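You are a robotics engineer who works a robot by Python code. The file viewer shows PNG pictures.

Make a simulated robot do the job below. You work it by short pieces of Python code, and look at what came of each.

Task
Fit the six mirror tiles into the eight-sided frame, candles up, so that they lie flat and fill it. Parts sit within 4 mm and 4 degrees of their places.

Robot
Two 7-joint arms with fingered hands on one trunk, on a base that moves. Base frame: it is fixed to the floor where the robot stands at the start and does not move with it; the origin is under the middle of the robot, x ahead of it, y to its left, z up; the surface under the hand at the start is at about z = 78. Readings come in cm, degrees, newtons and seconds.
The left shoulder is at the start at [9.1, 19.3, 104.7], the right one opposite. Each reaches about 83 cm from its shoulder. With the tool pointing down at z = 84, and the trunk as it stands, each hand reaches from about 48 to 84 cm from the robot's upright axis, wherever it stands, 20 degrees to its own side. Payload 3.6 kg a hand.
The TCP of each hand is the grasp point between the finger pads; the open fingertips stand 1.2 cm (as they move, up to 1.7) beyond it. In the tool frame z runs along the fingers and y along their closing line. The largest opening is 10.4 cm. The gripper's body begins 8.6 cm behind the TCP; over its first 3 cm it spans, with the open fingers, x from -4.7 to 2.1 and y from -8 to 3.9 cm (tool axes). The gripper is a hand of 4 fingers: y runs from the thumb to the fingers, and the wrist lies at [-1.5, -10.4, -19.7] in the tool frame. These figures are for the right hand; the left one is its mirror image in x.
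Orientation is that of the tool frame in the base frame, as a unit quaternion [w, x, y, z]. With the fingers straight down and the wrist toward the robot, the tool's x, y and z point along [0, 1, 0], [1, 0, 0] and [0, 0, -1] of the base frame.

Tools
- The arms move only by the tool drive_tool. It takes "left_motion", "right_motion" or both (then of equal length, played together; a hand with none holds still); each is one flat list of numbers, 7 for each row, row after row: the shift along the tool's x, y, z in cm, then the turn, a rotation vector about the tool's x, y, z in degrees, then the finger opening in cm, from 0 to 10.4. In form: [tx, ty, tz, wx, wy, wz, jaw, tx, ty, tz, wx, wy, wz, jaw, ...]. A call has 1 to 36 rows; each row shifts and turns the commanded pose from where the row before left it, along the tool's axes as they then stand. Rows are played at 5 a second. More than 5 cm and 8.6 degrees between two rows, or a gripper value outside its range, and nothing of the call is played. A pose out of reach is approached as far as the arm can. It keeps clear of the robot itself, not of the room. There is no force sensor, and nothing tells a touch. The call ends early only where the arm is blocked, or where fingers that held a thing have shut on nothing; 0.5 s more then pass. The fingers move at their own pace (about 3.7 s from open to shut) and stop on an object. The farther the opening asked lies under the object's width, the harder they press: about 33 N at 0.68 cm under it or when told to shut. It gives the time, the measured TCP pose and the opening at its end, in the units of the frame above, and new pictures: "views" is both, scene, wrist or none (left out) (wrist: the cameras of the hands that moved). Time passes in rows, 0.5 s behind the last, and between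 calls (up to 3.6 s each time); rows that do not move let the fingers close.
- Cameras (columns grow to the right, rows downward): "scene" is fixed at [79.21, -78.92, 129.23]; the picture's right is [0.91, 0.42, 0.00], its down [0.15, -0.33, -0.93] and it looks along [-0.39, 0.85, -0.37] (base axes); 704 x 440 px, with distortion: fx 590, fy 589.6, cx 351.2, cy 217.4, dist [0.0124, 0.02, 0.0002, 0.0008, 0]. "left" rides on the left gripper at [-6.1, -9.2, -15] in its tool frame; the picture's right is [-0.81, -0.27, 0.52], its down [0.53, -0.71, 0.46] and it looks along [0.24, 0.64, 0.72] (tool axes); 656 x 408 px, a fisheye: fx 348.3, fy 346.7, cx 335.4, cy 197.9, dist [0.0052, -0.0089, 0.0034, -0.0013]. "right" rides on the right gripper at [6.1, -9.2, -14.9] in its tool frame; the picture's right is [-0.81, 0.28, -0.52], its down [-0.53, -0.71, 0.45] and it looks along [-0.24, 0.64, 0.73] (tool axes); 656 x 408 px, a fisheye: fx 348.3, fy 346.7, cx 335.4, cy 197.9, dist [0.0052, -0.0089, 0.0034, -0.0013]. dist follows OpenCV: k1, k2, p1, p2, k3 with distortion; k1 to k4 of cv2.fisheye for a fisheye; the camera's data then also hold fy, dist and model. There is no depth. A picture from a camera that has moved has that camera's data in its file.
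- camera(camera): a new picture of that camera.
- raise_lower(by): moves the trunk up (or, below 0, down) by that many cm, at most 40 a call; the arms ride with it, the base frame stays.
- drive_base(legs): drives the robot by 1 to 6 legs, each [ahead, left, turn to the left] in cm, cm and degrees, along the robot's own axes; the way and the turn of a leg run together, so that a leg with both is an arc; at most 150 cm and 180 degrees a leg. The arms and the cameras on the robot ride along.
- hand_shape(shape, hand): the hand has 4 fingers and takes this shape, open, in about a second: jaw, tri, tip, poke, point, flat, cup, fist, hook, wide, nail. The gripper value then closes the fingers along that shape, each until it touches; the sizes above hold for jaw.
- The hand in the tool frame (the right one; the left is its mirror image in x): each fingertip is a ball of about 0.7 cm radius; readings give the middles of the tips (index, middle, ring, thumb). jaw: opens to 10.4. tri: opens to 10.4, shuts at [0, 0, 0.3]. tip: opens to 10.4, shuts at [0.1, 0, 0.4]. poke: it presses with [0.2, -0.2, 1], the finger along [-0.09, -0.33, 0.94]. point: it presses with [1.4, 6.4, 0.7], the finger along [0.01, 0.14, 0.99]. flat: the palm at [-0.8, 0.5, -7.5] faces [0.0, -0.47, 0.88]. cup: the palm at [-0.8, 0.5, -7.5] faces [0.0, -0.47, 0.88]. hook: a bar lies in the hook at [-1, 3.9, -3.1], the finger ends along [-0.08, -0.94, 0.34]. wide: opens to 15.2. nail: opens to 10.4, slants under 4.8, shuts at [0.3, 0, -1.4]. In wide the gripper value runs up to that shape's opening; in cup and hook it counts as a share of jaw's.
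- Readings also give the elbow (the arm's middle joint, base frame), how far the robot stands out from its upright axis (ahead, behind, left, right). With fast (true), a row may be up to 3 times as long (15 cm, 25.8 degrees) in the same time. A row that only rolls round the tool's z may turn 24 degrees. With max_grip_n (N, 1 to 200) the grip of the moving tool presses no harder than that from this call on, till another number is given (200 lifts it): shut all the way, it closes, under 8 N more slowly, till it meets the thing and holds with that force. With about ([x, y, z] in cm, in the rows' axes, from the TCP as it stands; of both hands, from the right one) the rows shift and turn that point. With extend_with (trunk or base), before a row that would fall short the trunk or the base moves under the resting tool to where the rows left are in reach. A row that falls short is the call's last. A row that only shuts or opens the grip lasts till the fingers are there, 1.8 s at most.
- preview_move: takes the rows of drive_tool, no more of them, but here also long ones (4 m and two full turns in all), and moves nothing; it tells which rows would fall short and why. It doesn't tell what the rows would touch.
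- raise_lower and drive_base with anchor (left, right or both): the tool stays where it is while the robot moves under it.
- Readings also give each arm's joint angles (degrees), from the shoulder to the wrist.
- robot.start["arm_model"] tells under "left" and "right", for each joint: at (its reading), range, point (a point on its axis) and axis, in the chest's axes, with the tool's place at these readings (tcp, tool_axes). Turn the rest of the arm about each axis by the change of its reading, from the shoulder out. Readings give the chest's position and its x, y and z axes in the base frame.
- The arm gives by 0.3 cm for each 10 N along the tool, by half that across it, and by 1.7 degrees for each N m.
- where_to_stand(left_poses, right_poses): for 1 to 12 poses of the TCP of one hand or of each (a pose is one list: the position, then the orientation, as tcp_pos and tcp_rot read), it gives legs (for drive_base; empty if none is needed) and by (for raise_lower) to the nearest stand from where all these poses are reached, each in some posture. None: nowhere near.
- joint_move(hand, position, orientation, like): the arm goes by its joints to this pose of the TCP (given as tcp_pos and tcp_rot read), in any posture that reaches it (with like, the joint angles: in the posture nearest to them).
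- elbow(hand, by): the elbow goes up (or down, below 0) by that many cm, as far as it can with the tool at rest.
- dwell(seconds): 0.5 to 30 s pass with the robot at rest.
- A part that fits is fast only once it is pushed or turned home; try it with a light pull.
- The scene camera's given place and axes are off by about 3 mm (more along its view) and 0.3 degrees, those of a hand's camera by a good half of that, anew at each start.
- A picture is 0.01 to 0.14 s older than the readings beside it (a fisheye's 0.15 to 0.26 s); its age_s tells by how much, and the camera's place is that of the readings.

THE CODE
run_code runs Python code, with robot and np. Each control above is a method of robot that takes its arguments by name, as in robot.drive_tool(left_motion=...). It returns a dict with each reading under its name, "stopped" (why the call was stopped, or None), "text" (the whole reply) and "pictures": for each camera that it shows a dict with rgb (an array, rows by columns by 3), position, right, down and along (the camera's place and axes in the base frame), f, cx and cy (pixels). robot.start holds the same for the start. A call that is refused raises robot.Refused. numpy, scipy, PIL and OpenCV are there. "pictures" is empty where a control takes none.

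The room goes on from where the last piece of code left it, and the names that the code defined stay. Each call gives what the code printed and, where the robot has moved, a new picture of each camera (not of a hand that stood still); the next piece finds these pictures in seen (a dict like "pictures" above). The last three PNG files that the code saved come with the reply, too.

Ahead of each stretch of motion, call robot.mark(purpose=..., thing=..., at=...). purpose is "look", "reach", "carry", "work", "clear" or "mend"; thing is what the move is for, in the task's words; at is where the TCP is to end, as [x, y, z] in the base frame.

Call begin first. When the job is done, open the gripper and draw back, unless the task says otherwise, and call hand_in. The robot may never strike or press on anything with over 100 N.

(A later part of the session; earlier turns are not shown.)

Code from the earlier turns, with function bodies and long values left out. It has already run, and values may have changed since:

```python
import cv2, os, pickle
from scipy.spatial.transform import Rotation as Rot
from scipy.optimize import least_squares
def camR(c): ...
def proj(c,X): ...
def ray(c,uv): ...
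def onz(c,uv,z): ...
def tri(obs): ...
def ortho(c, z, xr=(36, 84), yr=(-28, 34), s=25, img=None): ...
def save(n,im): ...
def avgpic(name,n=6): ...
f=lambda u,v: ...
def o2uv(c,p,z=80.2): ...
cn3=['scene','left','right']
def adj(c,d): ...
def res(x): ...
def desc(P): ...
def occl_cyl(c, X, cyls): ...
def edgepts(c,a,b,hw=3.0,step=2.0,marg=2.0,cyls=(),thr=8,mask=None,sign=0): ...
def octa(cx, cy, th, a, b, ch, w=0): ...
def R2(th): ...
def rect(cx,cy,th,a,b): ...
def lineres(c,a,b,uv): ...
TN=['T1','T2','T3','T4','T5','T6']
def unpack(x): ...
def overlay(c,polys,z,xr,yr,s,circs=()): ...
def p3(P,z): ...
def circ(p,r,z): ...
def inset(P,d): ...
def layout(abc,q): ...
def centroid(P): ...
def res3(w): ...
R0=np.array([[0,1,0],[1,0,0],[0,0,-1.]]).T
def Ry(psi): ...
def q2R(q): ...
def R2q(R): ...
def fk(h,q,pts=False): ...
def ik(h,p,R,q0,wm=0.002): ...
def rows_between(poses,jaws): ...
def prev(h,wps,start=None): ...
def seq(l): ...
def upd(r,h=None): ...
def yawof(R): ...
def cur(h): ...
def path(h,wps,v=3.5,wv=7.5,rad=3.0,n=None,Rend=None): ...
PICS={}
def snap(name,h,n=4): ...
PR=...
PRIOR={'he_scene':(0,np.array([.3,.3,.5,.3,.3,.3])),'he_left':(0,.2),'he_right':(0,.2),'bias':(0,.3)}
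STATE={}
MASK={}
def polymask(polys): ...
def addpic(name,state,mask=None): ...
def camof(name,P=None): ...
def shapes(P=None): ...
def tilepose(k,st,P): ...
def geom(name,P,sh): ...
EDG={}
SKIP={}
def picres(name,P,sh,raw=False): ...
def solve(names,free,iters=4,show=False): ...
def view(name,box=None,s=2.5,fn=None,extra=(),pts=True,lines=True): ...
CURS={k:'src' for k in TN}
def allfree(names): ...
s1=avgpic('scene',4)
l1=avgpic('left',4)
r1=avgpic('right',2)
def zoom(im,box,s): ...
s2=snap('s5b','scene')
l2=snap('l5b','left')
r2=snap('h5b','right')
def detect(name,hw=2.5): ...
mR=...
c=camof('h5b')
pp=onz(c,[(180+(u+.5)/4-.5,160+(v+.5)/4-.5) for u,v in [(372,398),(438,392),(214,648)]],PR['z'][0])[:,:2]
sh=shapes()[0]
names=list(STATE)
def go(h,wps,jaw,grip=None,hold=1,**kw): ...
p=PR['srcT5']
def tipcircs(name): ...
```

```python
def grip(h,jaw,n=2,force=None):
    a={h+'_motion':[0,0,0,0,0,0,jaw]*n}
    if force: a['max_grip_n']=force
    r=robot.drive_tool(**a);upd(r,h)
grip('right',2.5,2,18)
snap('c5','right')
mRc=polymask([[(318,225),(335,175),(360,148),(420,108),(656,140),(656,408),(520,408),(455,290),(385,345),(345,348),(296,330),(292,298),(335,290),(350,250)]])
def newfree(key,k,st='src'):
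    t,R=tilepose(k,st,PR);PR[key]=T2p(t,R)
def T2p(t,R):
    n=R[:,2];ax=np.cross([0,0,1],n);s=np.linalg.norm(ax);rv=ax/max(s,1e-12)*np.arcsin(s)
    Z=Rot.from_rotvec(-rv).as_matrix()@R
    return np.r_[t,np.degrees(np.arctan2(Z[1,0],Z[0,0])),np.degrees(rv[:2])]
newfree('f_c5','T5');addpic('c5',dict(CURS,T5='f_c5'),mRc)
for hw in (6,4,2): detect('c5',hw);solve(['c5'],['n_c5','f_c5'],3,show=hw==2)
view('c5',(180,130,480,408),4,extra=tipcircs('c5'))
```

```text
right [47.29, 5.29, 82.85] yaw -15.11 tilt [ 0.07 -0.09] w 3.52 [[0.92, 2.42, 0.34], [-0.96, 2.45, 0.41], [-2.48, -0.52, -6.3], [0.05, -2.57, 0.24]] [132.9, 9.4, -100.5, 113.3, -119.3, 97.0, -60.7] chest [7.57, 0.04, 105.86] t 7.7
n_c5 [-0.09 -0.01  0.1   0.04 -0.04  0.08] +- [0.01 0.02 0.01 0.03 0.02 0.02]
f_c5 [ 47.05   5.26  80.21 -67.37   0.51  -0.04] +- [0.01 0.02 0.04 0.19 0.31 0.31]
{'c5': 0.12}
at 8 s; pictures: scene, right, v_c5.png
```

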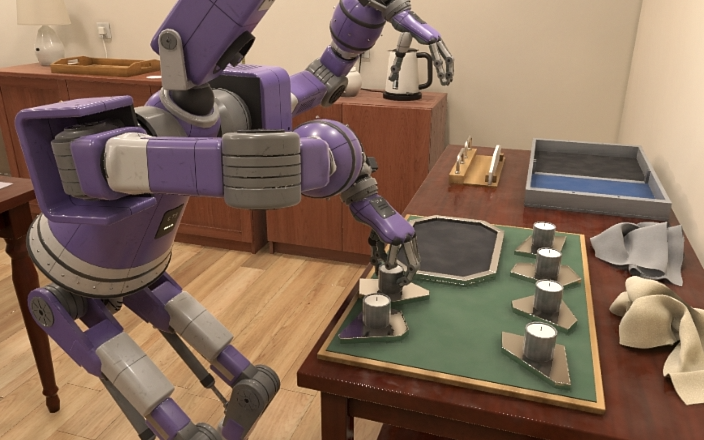

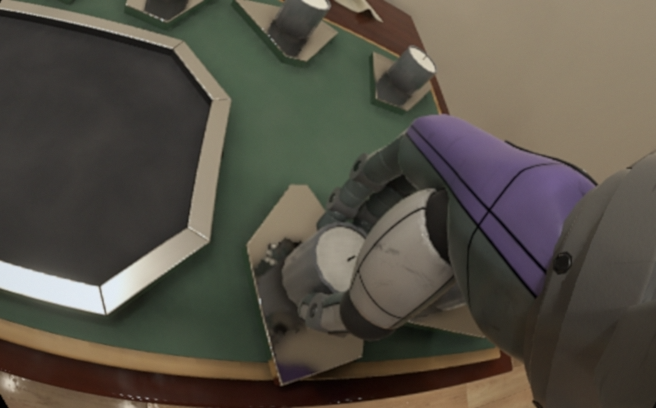

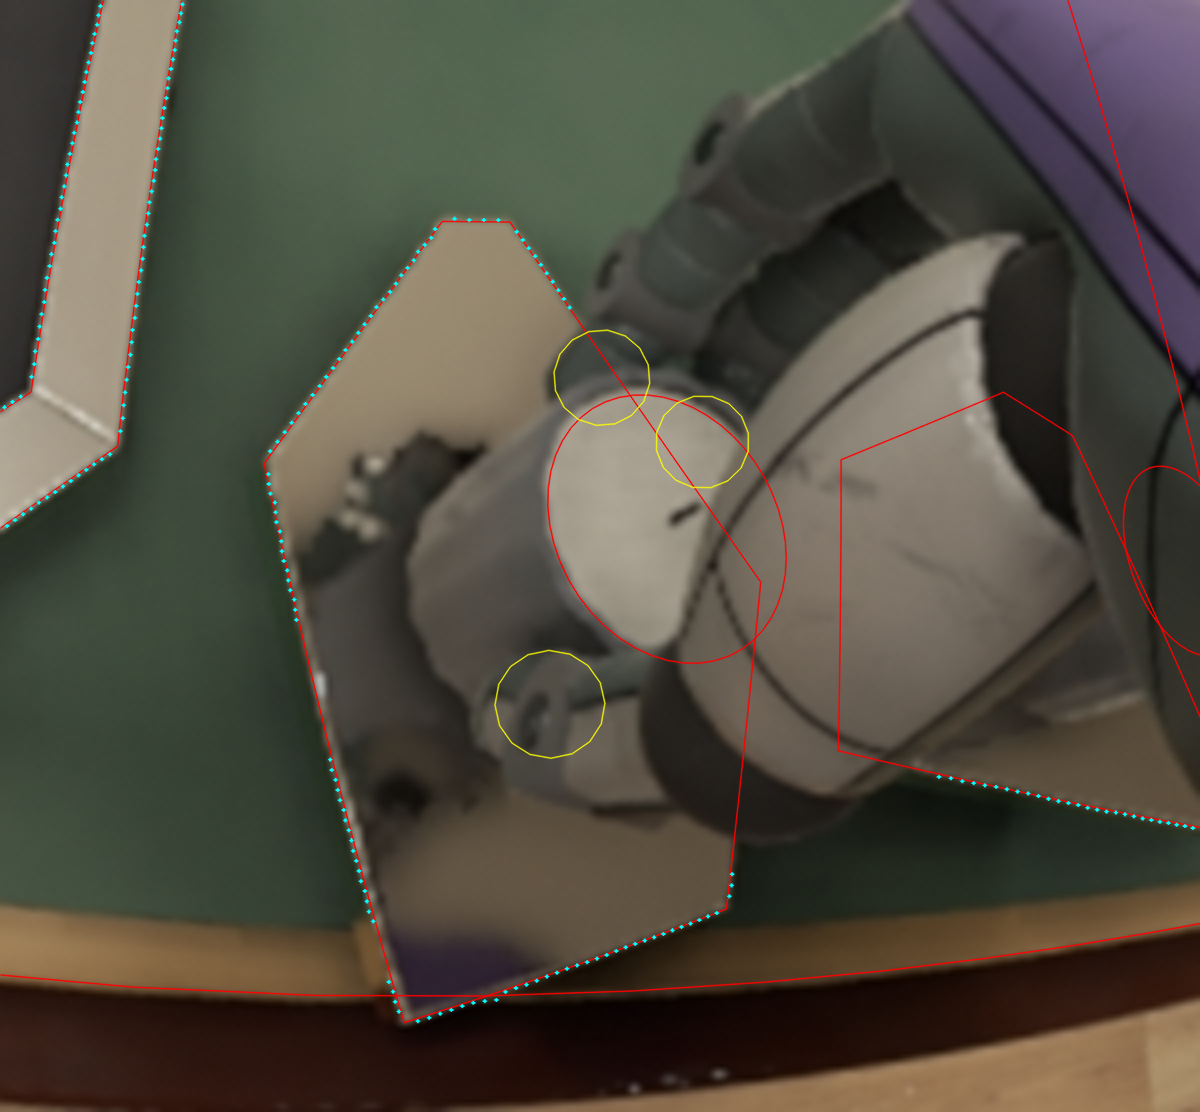

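```python
PRIOR['n_g5']=(0,.4)
solve(list(STATE),allfree(list(STATE)),3,show=['he_right','he_left','z','fr','q','f_c5','srcT5','n_c5','n_g5','bias'])
def nominal(k):
    fr=PR['fr'];return np.r_[R2(fr[2])@shapes()[1][k]+fr[:2],fr[2]]
def truetcp(name):
    # TCP pose in the fitted world, from the fitted camera pose
    c0=adj(PICS[name],PR['he_'+PICS[name]['cam']]);c1=camof(name);p,R=PICS[name]['tcp']
    D=camR(c1).T@camR(c0);return c1['position']+D@(p-c0['position']),D@R
def tcp_for(name,key,goal,z,level=0.0):
    """TCP pose (as read) that brings the held tile to goal (x,y,yaw) with its top at z"""
    p,R=PICS[name]['tcp'];pt,_=truetcp(name);f=PR[key]
    dy=goal[2]-f[3]
    D=(Rot.from_euler('z',dy,degrees=True)*Rot.from_rotvec(-level*np.radians([f[4],f[5],0]))).as_matrix()
    pn=np.r_[goal[:2],z]+D@(pt-f[:3])+(p-pt)
    return pn,yawof(R)+dy,D@R
pn,yw,Rn=tcp_for('c5','f_c5',nominal('T5'),PR['z'][1]+1.6);print(pn,yw)
p,R=cur('right')
robot.mark(purpose='carry',thing='first mirror tile into the frame',at=[float(pn[0]),float(pn[1]),83.3])
go('right',[(p[0],p[1],86.6,-15),(pn[0],pn[1],86.8,yw),(*pn,yw)],2.5,rad=1.6,v=3,Rend=Rn,hold=0)
upd(robot.dwell(seconds=0.5),'right')
def carryover(name,key,name0,key0):
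    p0,Ra=truetcp(name0);p1,Rb=PICS[name]['tcp'];t,R=tilepose(None,key0,PR);D=Rb@Ra.T
    PR[key]=T2p(p1+D@(t-p0),D@R)
snap('p5','right');snap('p5l','left');snap('p5s','scene')
carryover('p5','f_p5','c5','f_c5');addpic('p5',dict(CURS,T5='f_p5'),mRc)
for hw in (6,4,2): detect('p5',hw);solve(['p5'],['n_p5','f_p5'],3,show=hw==2)
view('p5');save('a.png',zoom(PICS['p5l']['rgb'],(340,0,656,340),4))
```

```text
he_left [ 0.02  0.32  0.27  0.13 -0.02  0.05] +- [0.13 0.13 0.13 0.08 0.07 0.08]
he_right [ 0.   -0.18 -0.36  0.03  0.15  0.  ] +- [0.12 0.12 0.12 0.07 0.06 0.08]
z [80.34 80.75 79.19 84.22 80.9 ] +- [0.14 0.14 0.14 0.14 1.83]
fr [50.88 27.18  7.38 13.54  8.87  4.04  1.27] +- [0.12 0.12 0.1  0.03 0.02 0.01 0.01]
q [ 0.23  0.47  0.64  0.79  0.57  0.15 -0.4   6.51 -3.07  1.43  0.1  -3.07 -0.23 -5.31  0.12  0.19] +- [0.   0.   0.   0.   0.   0.   0.02 0.02 0.02 0.02 0.02 0.02 0.02 0.02 0.01 0.01]
bias [0.19 0.2  0.36] +- [0.02 0.03 0.04]
n_g5 [ 0.1  -0.15 -0.17 -0.11 -0.11 -0.04] +- [0.03 0.03 0.03 0.06 0.05 0.05]
n_c5 [-0.03 -0.04  0.03 -0.03 -0.06  0.03] +- [0.03 0.03 0.03 0.05 0.04 0.04]
f_c5 [ 47.05   5.3   80.37 -67.47   0.46  -0.1 ] +- [0.11 0.12 0.15 0.22 0.38 0.34]
srcT5 [ 47.15   5.28 -67.2 ] +- [0.11 0.12 0.14]
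{'s_scene': 0.12, 's_left': 0.1, 's_right': 0.11, 'h5b': 0.12, 's5b': 0.12, 'l5b': 0.1, 'g5': 0.15, 'c5': 0.12}
[45.03 33.57 84.83] 59.742564507749705
right [45.14, 33.6, 84.98] yaw 59.51 tilt [0.25 0.05] w 3.32 [[0.89, 2.18, 0.43], [-0.96, 2.45, 0.41], [-2.54, -0.37, -6.64], [0.05, -2.57, 0.24]] [122.4, -22.1, -86.2, 65.7, -113.8, 61.0, -147.6] chest [7.53, -0.13, 105.87] t 11.4
right [45.11, 33.64, 84.99] yaw 59.51 tilt [ 0.22 -0.06] w 3.32 [[0.89, 2.18, 0.43], [-0.96, 2.45, 0.41], [-2.54, -0.37, -6.64], [0.05, -2.57, 0.24]] [122.4, -22.2, -86.2, 65.7, -113.8, 61.0, -147.5] chest [7.53, -0.12, 105.87] t 11.9
n_p5 [ 0.16 -0.    0.11 -0.02 -0.13  0.08] +- [0.02 0.02 0.02 0.05 0.05 0.03]
f_p5 [45.15 33.5  82.46  7.85  0.4   1.07] +- [0.02 0.01 0.04 0.24 0.32 0.4 ]
{'p5': 0.22}
at 12 s; pictures: scene, right, v_p5.png, a.png
```

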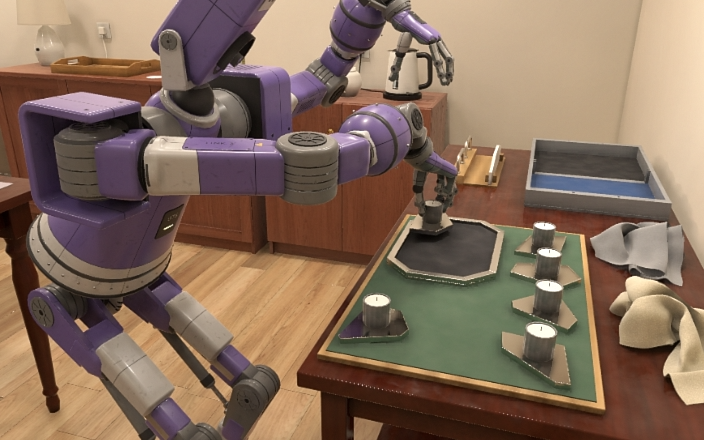

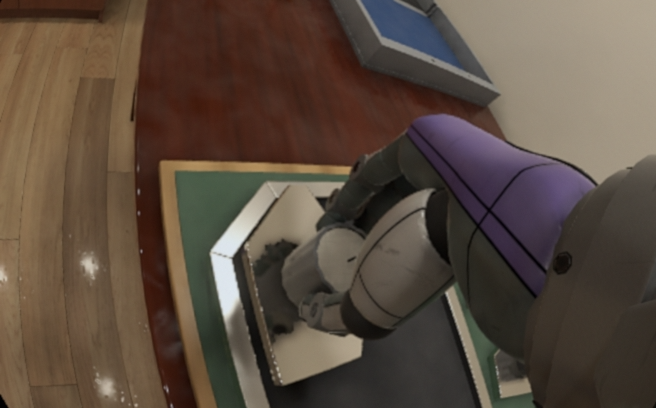

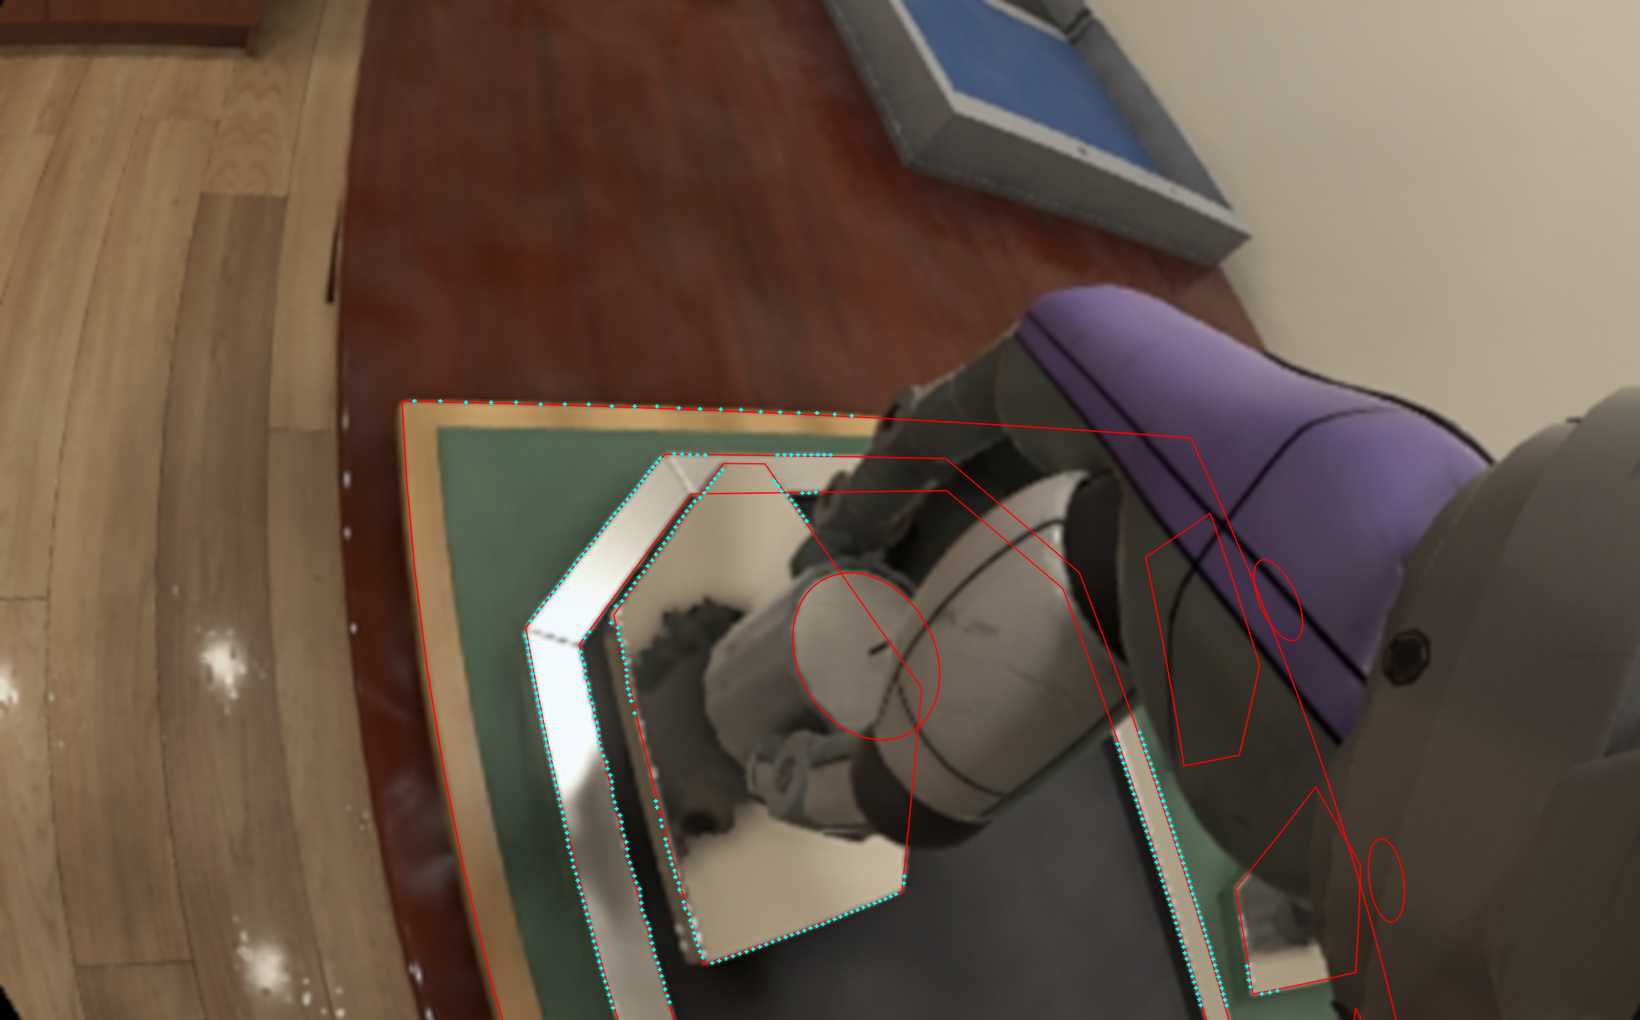

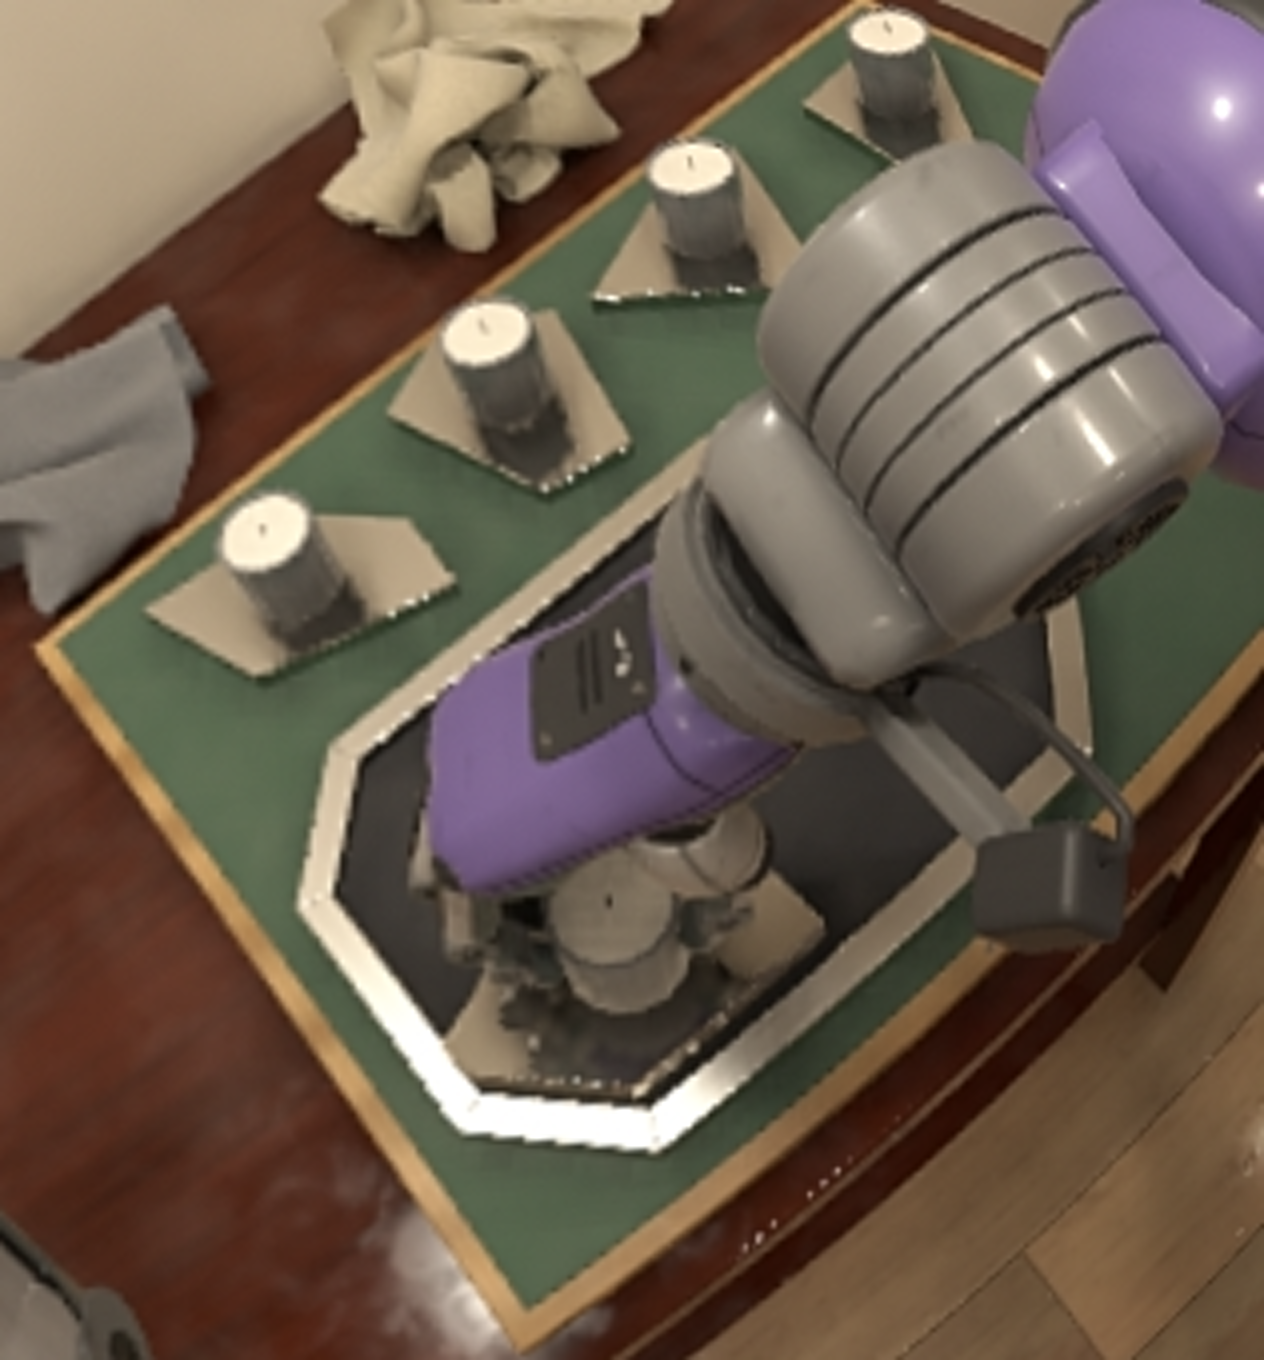

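```python
z4=lambda l,x0,y0,s=4:[(x0+u/s,y0+v/s) for u,v in l]
addpic('p5l',dict(CURS,T5='f_p5'),polymask([z4([(1010,0),(1270,0),(1270,520),(1100,620),(1150,950),(960,980),(840,760),(770,870),(740,950),(480,970),(420,970),(395,700),(640,520),(740,290),(900,130),(1010,130)],340,0)]))
addpic('p5s',dict(CURS,T5='f_p5'),polymask([[(405,120),(465,120),(460,212),(440,218),(412,218)]]))
for n in STATE:
    if PICS[n]['cam']!='scene' and n!='g5': PRIOR['n_'+n]=(0,np.array([.06]*3+[.1]*3))
for hw in (3,2):
    for n in ('p5','p5l','p5s'): detect(n,hw if n!='p5s' else 1.5)
    solve(list(STATE),allfree(list(STATE)),2,show=hw==2 and ['he_right','he_left','z','fr','q','f_p5','n_p5','n_p5l','n_c5','n_h5b','n_s_right','bias'])
def clear(k,key,others=()):
    sh=shapes()[0];t,R=tilepose(k,key,PR);X=(p3(sh[k],-.5)@R.T+t)[:,:2];F=octa(*PR['fr'][:6]);o=[]
    def edges(F,nm,sg):
        for i in range(len(F)):
            a,b=F[i],F[(i+1)%len(F)];L=np.linalg.norm(b-a);e=(b-a)/L;d=sg*(X-a)@np.array([-e[1],e[0]]);s=(X-a)@e
            m=(abs(d)<.8)&(s>-.8)&(s<L+.8)
            if m.sum()>=2: o.append(f'{nm}{i}:{np.round(d[m],2)}')
    edges(F,'wall',-1)
    for kk in others:
        t,R=tilepose(kk,'dst',PR);edges((p3(sh[kk],0)@R.T+t)[:,:2],kk+'.',1)
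    print(k,' '.join(o))
clear('T5','f_p5');print(nominal('T5'))
def inhand(name,key):
    p,R=truetcp(name);t,Q=tilepose(None,key,PR);return T2p(R0@R.T@(t-p),R0@R.T@Q)
print(inhand('c5','f_c5'),inhand('p5','f_p5'))
g=geom('p5',PR,shapes()[0])[0]
view('p5',(200,160,520,408),4,extra=[g['T5']-[0,0,1],g['FI']-[0,0,1]],pts=False);view('p5l',(400,180,600,310),6);view('p5s',(380,190,510,260),10,extra=[g['T5']-[0,0,1],g['FI']-[0,0,1]],pts=False)
```

```text
he_left [ 0.14  0.26  0.2   0.13 -0.02  0.06] +- [0.1  0.09 0.11 0.08 0.08 0.09]
he_right [ 0.14 -0.09 -0.31  0.04  0.11  0.03] +- [0.09 0.08 0.1  0.07 0.07 0.08]
z [80.33 80.75 79.18 84.22 80.9 ] +- [0.15 0.15 0.15 0.14 1.83]
fr [50.85 27.02  7.4  13.55  8.87  4.04  1.27] +- [0.08 0.07 0.1  0.03 0.02 0.01 0.01]
q [ 0.23  0.47  0.64  0.79  0.57  0.15 -0.39  6.51 -3.07  1.44  0.1  -3.08 -0.23 -5.32  0.12  0.19] +- [0.   0.   0.   0.   0.   0.   0.02 0.02 0.02 0.01 0.02 0.02 0.01 0.02 0.01 0.01]
bias [0.2  0.21 0.37] +- [0.02 0.03 0.04]
n_s_right [ 0.    0.09 -0.06 -0.02  0.11 -0.05] +- [0.05 0.04 0.04 0.06 0.06 0.05]
n_h5b [ 0.03 -0.04 -0.01  0.03  0.06 -0.01] +- [0.04 0.04 0.04 0.06 0.05 0.05]
n_c5 [-0.03 -0.06  0.03 -0.04 -0.04  0.02] +- [0.04 0.04 0.04 0.06 0.06 0.06]
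n_p5 [ 0.02  0.    0.02  0.05 -0.09  0.05] +- [0.05 0.05 0.05 0.07 0.07 0.06]
n_p5l [ 0.    0.   -0.01  0.01  0.    0.  ] +- [0.04 0.05 0.04 0.07 0.06 0.06]
f_p5 [45.13 33.37 82.42  7.45 -0.04  0.85] +- [0.07 0.07 0.14 0.2  0.24 0.35]
{'s_scene': 0.11, 's_left': 0.1, 's_right': 0.11, 'h5b': 0.12, 's5b': 0.11, 'l5b': 0.1, 'g5': 0.14, 'c5': 0.12, 'p5': 0.21, 'p5l': 0.11, 'p5s': 0.11}
T5 wall4:[0.36 0.36] wall5:[0.15 0.16] wall6:[-0.03 -0.03]
[44.98 33.13  7.4 ]
[ -0.28  -0.26  -2.49 -52.44   0.44   0.27] [ -0.23  -0.09  -2.58 -52.03   1.05   0.53]
at 12 s; pictures: v_p5.png, v_p5l.png, v_p5s.png
```

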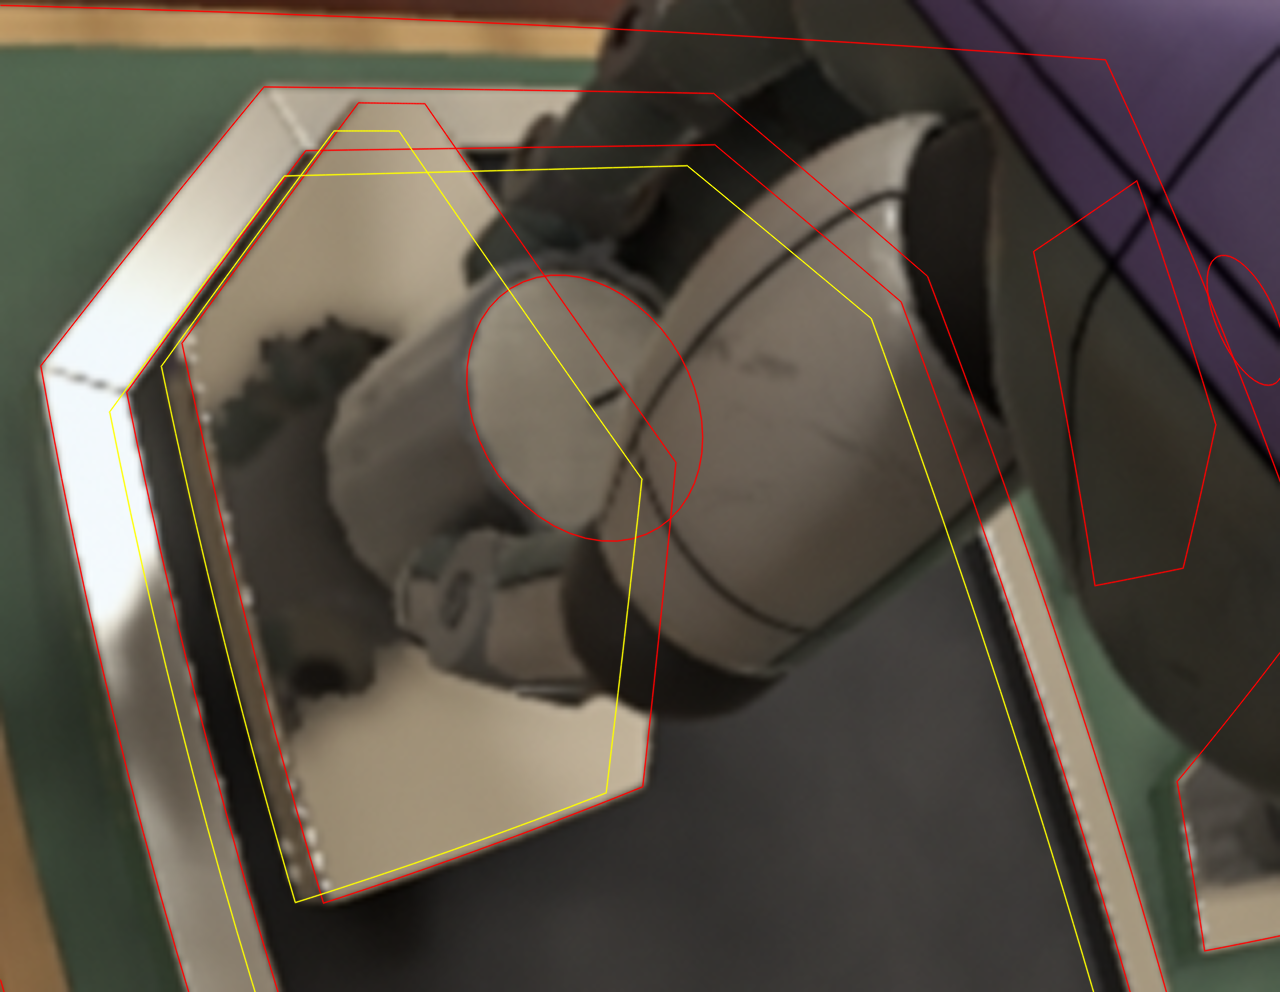

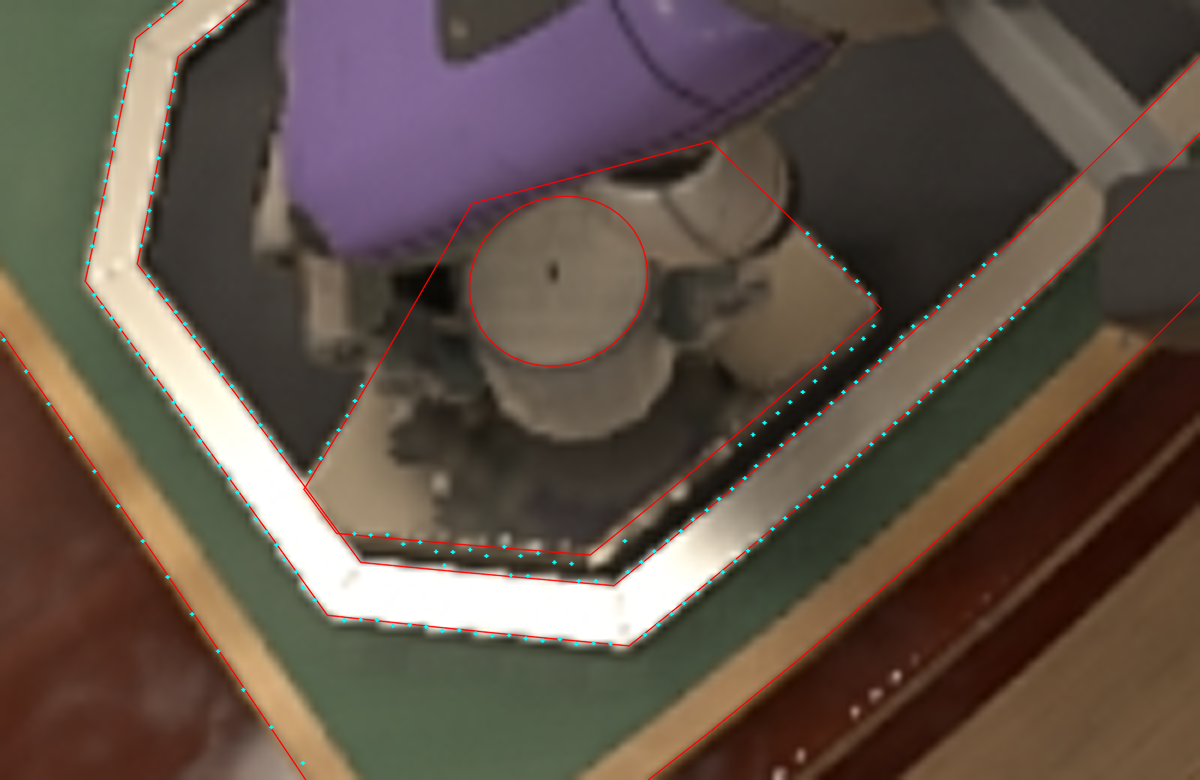

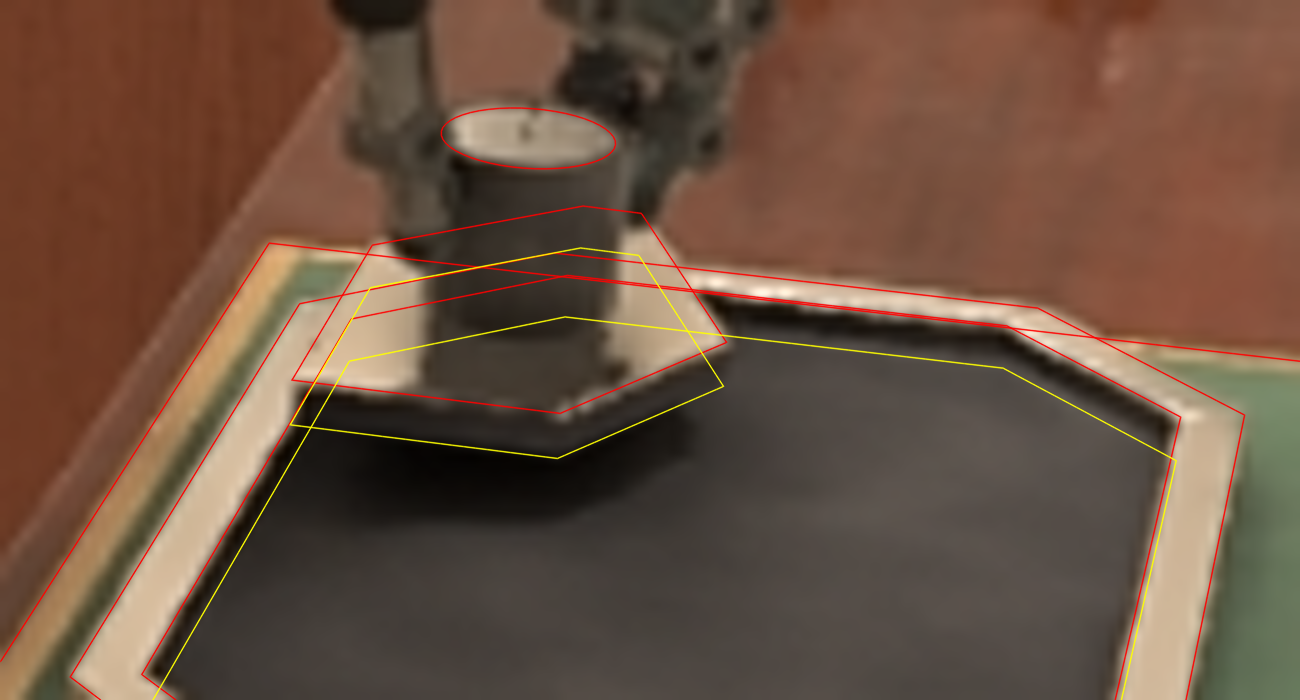

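```python
def lower(h,name,key,goal,z,jaw=2.5,n=6,level=0.0,fr=(.5,.9,1),zf=None):
    p,R=cur(h);pn,yw,Rn=tcp_for(name,key,goal,z,level);d=pn-p;rv=Rot.from_matrix(Rn@R.T).as_rotvec()
    fl=list(fr)+[1]*(n-len(fr));fz=zf or np.linspace(0,1,n+1)[1:]**1.6
    ps=[(p,R)]+[(p+d*[a,a,b],Rot.from_rotvec(rv*a).as_matrix()@R) for a,b in zip(fl,fz)]
    print('delta',d,np.degrees(rv),'to',pn)
    upd(robot.drive_tool(**{h+'_motion':rows_between(ps,[jaw]*n)}),h);upd(robot.dwell(seconds=0.5),h)
def measure(name,h,k,name0,mask,skip=(),hws=(6,4,2)):
    snap(name,h);carryover(name,'f_'+name,name0,'f_'+name0);addpic(name,dict(CURS,**{k:'f_'+name}),mask);SKIP[name]=skip
    PRIOR['n_'+name]=(0,np.array([.06]*3+[.1]*3))
    PRIOR['f_'+name]=(PR['f_'+name].copy(),np.array([1,1,.12,5,.8,.8]))
    for hw in hws: detect(name,hw);solve([name],['n_'+name,'f_'+name],3,show=hw==hws[-1])
    print('in hand',inhand(name0,'f_'+name0),'->',inhand(name,'f_'+name),'nominal',nominal(k))
    clear(k,'f_'+name,[kk for kk in TN if CURS[kk]=='dst'])
lower('right','p5','f_p5',nominal('T5'),80.95)
measure('d5','right','T5','p5',mRc)
view('d5',(180,130,520,408),4)
```

```text
delta [-0.15 -0.24 -1.47] [ 0.    0.   -0.05] to [44.96 33.4  83.52]
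right [44.99, 33.41, 83.63] yaw 59.51 tilt [0.36 0.02] w 3.31 [[0.89, 2.18, 0.43], [-0.96, 2.45, 0.41], [-2.54, -0.37, -6.64], [0.05, -2.57, 0.24]] [121.0, -21.5, -87.8, 66.7, -115.2, 59.8, -146.5] chest [7.51, -0.14, 105.87] t 13.6
right [44.99, 33.41, 83.63] yaw 59.51 tilt [0.36 0.02] w 3.31 [[0.89, 2.18, 0.43], [-0.96, 2.45, 0.41], [-2.54, -0.37, -6.64], [0.05, -2.57, 0.24]] [121.0, -21.5, -87.8, 66.7, -115.2, 59.8, -146.5] chest [7.51, -0.13, 105.87] t 14.1
n_d5 [-0.03  0.01 -0.08  0.05  0.02 -0.03] +- [0.03 0.03 0.03 0.07 0.07 0.05]
f_d5 [45.07 33.06 80.99  7.38 -0.23  0.03] +- [0.02 0.02 0.04 0.18 0.24 0.32]
{'d5': 0.19}
in hand [ -0.23  -0.09  -2.58 -52.03   1.05   0.53] -> [ -0.18  -0.27  -2.67 -52.09   0.19   0.37] nominal [44.98 33.13  7.4 ]
T5 wall4:[0.26 0.27] wall5:[0.31 0.3 ] wall6:[0.28 0.28]
at 14 s; pictures: scene, right, v_d5.png
```

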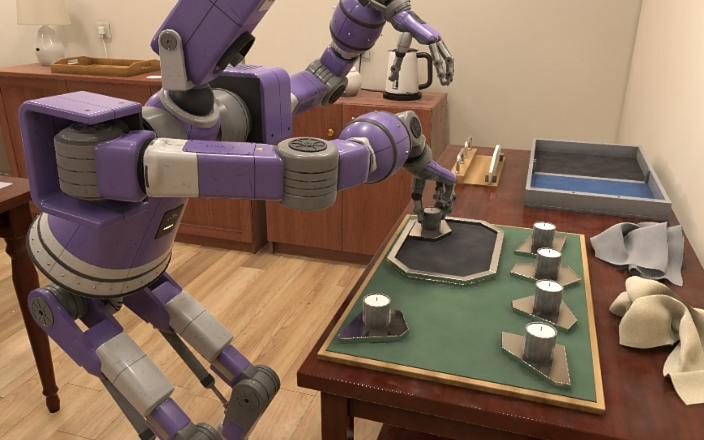

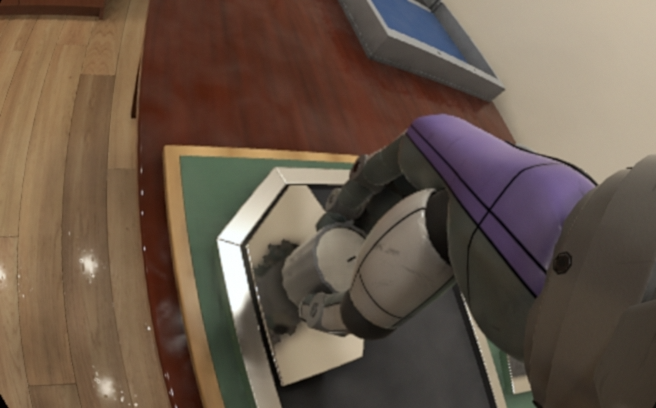

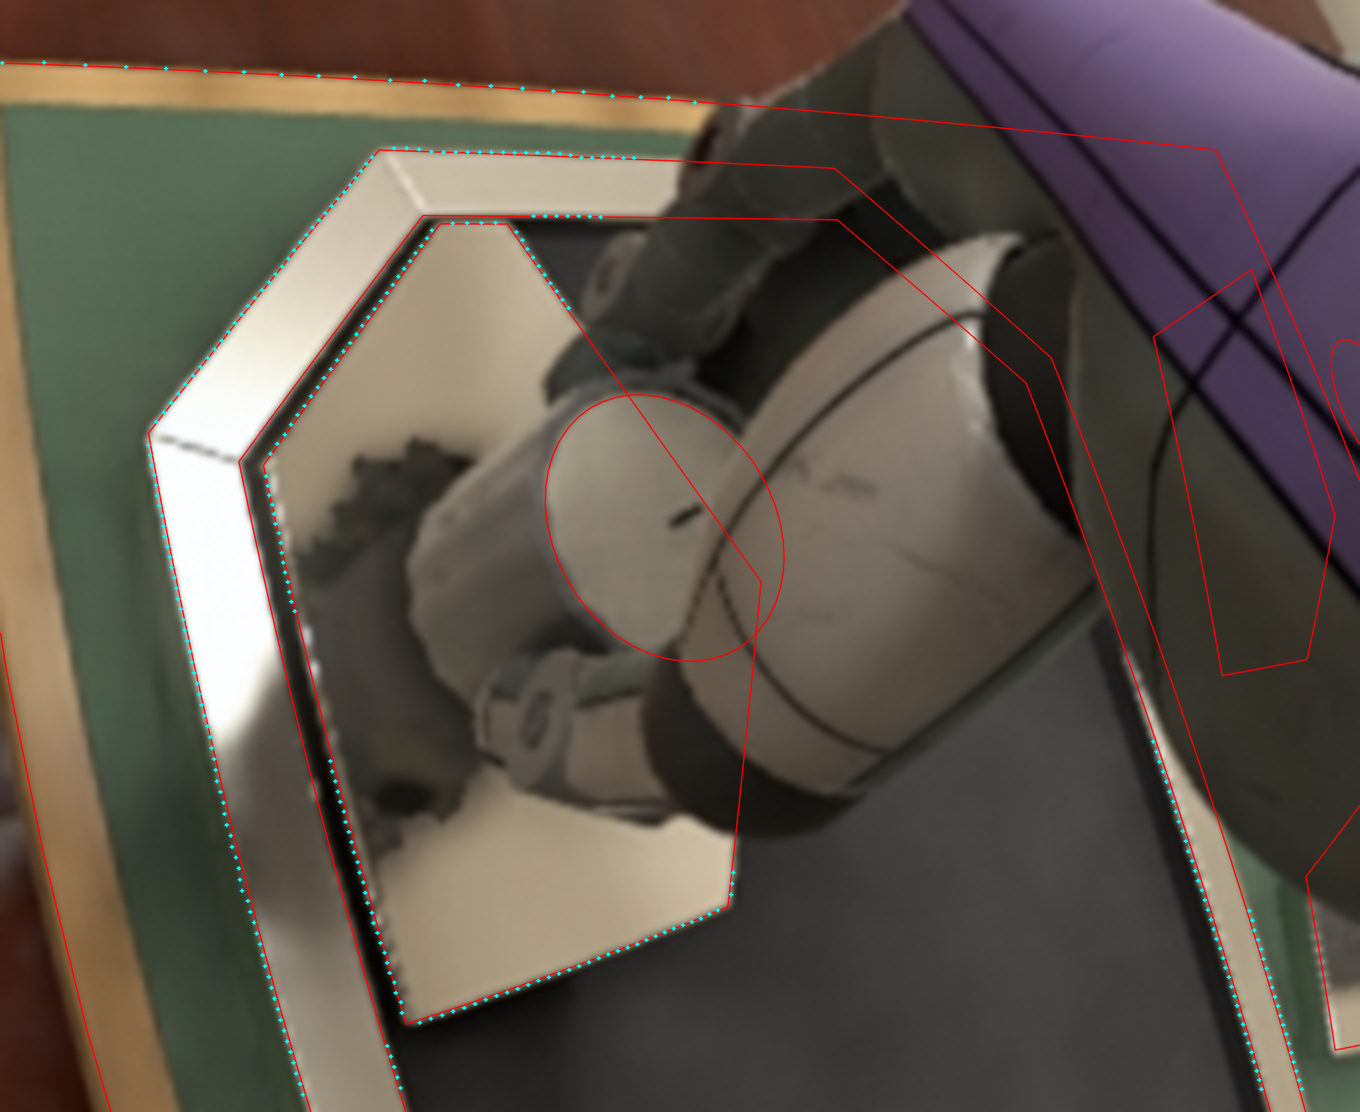

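```python
def seat(h,d,dyaw=0,jaw=2.5,op=5.6):
    p,R=cur(h);d=np.array(d,float)
    ps=[(p,R)]+[(p+d*f,Rot.from_euler('z',dyaw*f[0],degrees=True).as_matrix()@R) for f in ([1,1,.3],[1,1,1],[1,1,1],[1,1,1])]
    upd(robot.drive_tool(**{h+'_motion':rows_between(ps[:4],[jaw]*3)}),h)
    robot.mark(purpose='clear',thing='mirror tile in the frame',at=[float(p[0]),float(p[1]),89.0])
    grip(h,op,2)
def placed(name,h,k,key0,mask,skip=()):
    snap(name,h);CURS[k]='dst';PR['dst'+k]=PR[key0][[0,1,3]].copy();addpic(name,CURS,mask);SKIP[name]=skip
    PRIOR['n_'+name]=(0,np.array([.06]*3+[.1]*3))
    for hw in (4,2.5,2): detect(name,hw);solve([name],['n_'+name,'dst'+k],3,show=hw==2)
    print('nominal',nominal(k));clear(k,'dst',[kk for kk in TN if CURS[kk]=='dst' and kk!=k])
seat('right',[-.12,.1,-.2])
PR['z'][4]=80.93
placed('r5','right','T5','f_d5',mR)
view('r5',(180,130,520,408),4)
```

```text
right [44.96, 33.45, 83.61] yaw 59.51 tilt [0.36 0.02] w 3.31 [[0.89, 2.18, 0.43], [-0.96, 2.45, 0.41], [-2.54, -0.37, -6.64], [0.05, -2.57, 0.24]] [121.0, -21.6, -87.8, 66.8, -115.4, 59.8, -146.2] chest [7.51, -0.15, 105.87] t 14.8
right [44.99, 33.38, 83.19] yaw 59.62 tilt [ 0.22 -0.06] w 5.54 [[0.92, 3.51, 0.43], [-0.98, 3.44, 0.38], [-2.44, -0.71, -5.63], [0.02, -3.64, 0.36]] [120.8, -21.7, -88.0, 66.7, -115.3, 59.8, -146.2] chest [7.52, -0.13, 105.87] t 16.4
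n_r5 [-0.03  0.04 -0.21  0.04 -0.01 -0.03] +- [0.03 0.03 0.02 0.07 0.07 0.04]
dstT5 [45.07 33.1   7.38] +- [0.01 0.01 0.12]
{'r5': 0.2}
nominal [44.98 33.13  7.4 ]
T5 wall4:[0.27 0.27] wall5:[0.28 0.28] wall6:[0.23 0.24]
at 16 s; pictures: scene, right, v_r5.png
```

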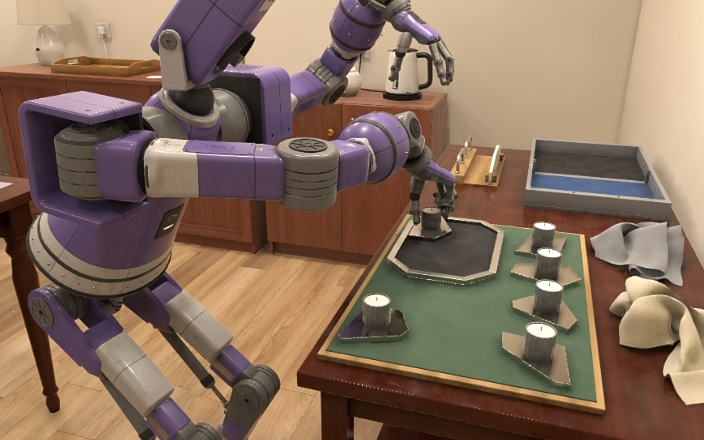

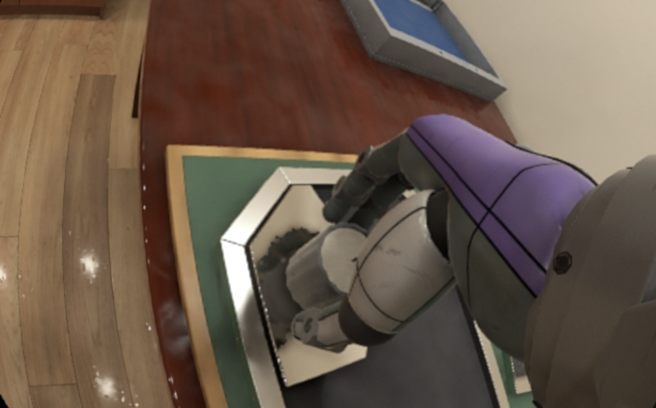

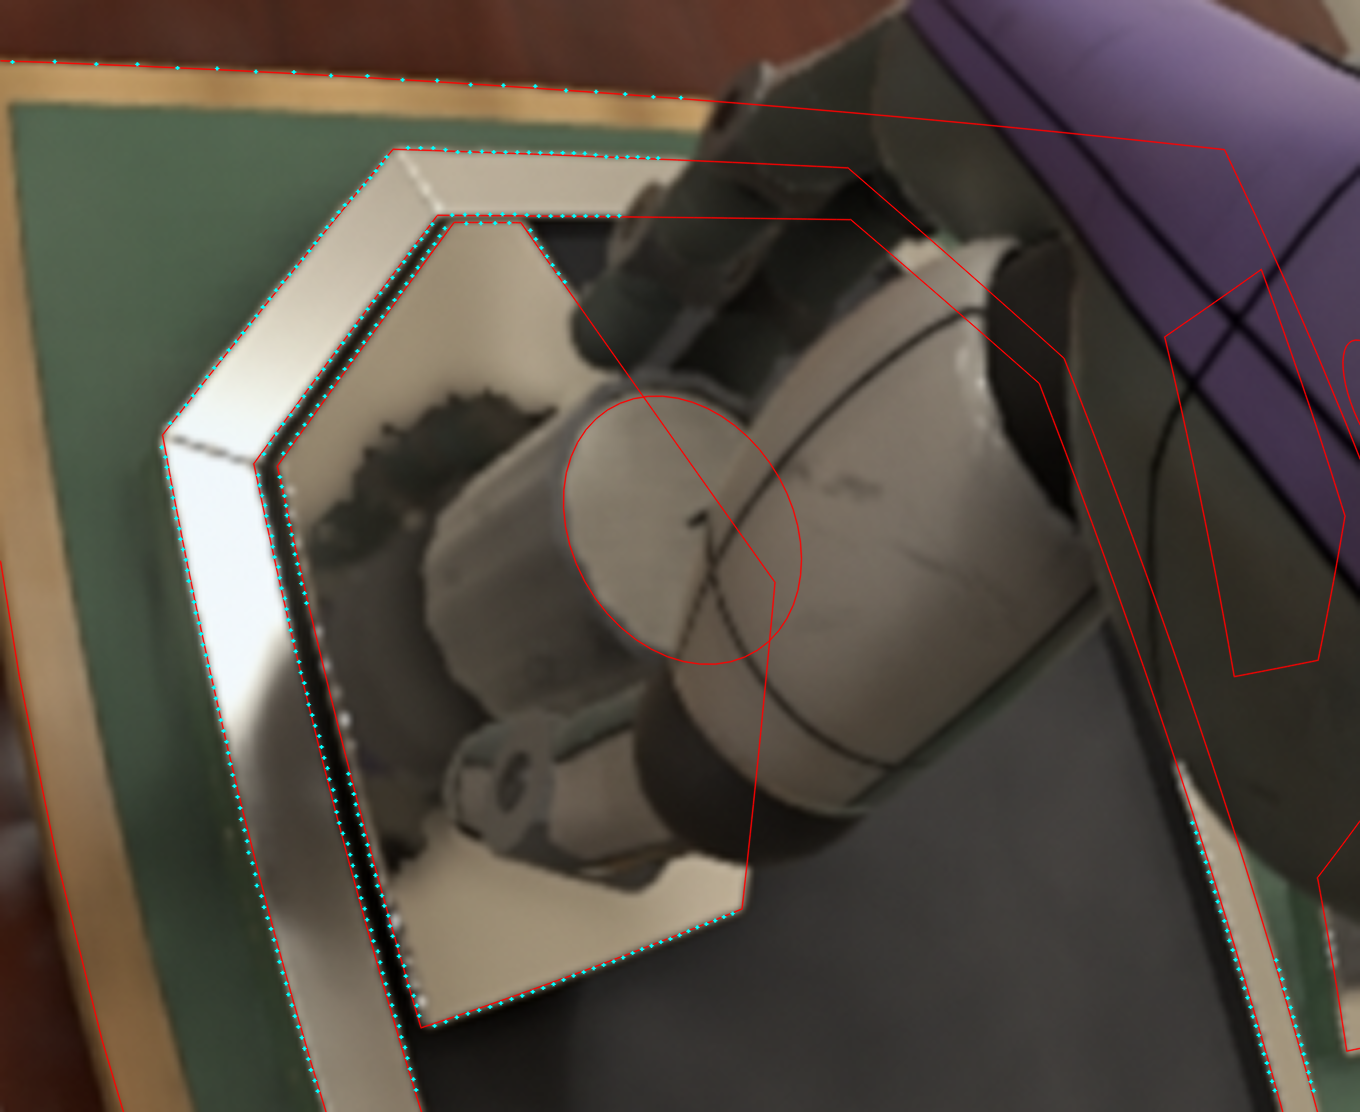

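```python
def refit(show=('he_right','he_left','z','fr','q','bias'),it=2):
    solve(list(STATE),allfree(list(STATE)),it,show=list(show))
def look(name,h,mask,free=(),hws=(5,2.5,2),skip=()):
    snap(name,h);addpic(name,CURS,mask);SKIP[name]=skip
    if h!='scene': PRIOR['n_'+name]=(0,np.array([.06]*3+[.1]*3))
    for hw in hws: detect(name,hw);solve([name],['n_'+name]+list(free),2,show=hw==hws[-1])
p,R=cur('right');s=PR['srcT6']
robot.mark(purpose='reach',thing='candle of the second mirror tile',at=[float(s[0]),float(s[1]),82.9])
go('right',[(p[0],p[1],89.5,yawof(R)),(s[0],s[1],89.5,25),(s[0],s[1],87,25)],5.6,rad=2.0,hold=0)
upd(robot.dwell(seconds=0.5),'right')
look('h6','right',mR);look('h6l','left',polymask([[(585,0),(656,0),(656,150),(585,100)]]),hws=(2.5,2))
refit(('he_right','he_left','z','fr','q','bias','dstT5','srcT6','f_d5','n_r5','n_d5'))
clear('T5','dst');view('h6');view('h6l',(340,0,656,340),4)
```

```text
right [48.99, -5.94, 86.93] yaw 25.07 tilt [ 0.1  -0.06] w 5.57 [[0.92, 3.51, 0.43], [-0.98, 3.44, 0.38], [-2.48, -0.7, -5.42], [0.02, -3.64, 0.36]] [126.0, 45.9, -86.3, 127.0, -118.8, 72.9, -119.9] chest [7.4, -0.05, 105.85] t 20.0
right [48.98, -5.92, 86.93] yaw 25.07 tilt [ 0.1  -0.06] w 5.57 [[0.92, 3.51, 0.43], [-0.98, 3.44, 0.38], [-2.48, -0.7, -5.42], [0.02, -3.64, 0.36]] [126.0, 45.8, -86.3, 127.0, -118.7, 73.0, -119.9] chest [7.4, -0.05, 105.85] t 20.5
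n_h6 [-0.12 -0.12 -0.02 -0.12 -0.04 -0.04] +- [0.02 0.02 0.01 0.03 0.04 0.02]
{'h6': 0.14}
n_h6l [ 0.02  0.03 -0.01  0.    0.01  0.01] +- [0.03 0.03 0.02 0.03 0.04 0.02]
{'h6l': 0.12}
he_left [-0.02  0.29  0.15  0.12 -0.04  0.07] +- [0.09 0.07 0.08 0.07 0.07 0.07]
he_right [ 0.12 -0.18 -0.38  0.05  0.1   0.03] +- [0.06 0.06 0.07 0.06 0.06 0.07]
z [80.31 80.73 79.15 84.21 80.89] +- [0.09 0.09 0.1  0.09 0.1 ]
fr [50.91 27.11  7.38 13.59  8.9   4.06  1.27] +- [0.06 0.06 0.08 0.02 0.01 0.01 0.01]
q [ 0.23  0.47  0.64  0.78  0.57  0.15 -0.38  6.5  -3.08  1.46  0.1  -3.09 -0.23 -5.33  0.11  0.2 ] +- [0.   0.   0.   0.   0.   0.   0.02 0.02 0.02 0.01 0.02 0.02 0.01 0.02 0.01 0.01]
bias [0.21 0.21 0.37] +- [0.02 0.02 0.03]
n_d5 [-0.01  0.01  0.    0.04  0.03 -0.03] +- [0.04 0.04 0.04 0.07 0.08 0.06]
n_r5 [-0.    0.04 -0.12  0.03  0.01 -0.01] +- [0.04 0.04 0.03 0.07 0.07 0.05]
dstT5 [45.13 33.21  7.55] +- [0.06 0.06 0.14]
f_d5 [45.1  33.16 80.98  7.44 -0.28  0.07] +- [0.06 0.06 0.09 0.21 0.26 0.36]
srcT6 [49.15 -5.9  -2.65] +- [0.06 0.06 0.13]
{'s_scene': 0.11, 's_left': 0.1, 's_right': 0.11, 'h5b': 0.12, 's5b': 0.1, 'l5b': 0.1, 'g5': 0.15, 'c5': 0.13, 'p5': 0.2, 'p5l': 0.11, 'p5s': 0.11, 'd5': 0.19, 'r5': 0.21, 'h6': 0.13, 'h6l': 0.11}
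T5 wall4:[0.31 0.29] wall5:[0.29 0.3 ] wall6:[0.25 0.25]
at 21 s; pictures: scene, right, v_h6.png, v_h6l.png
```

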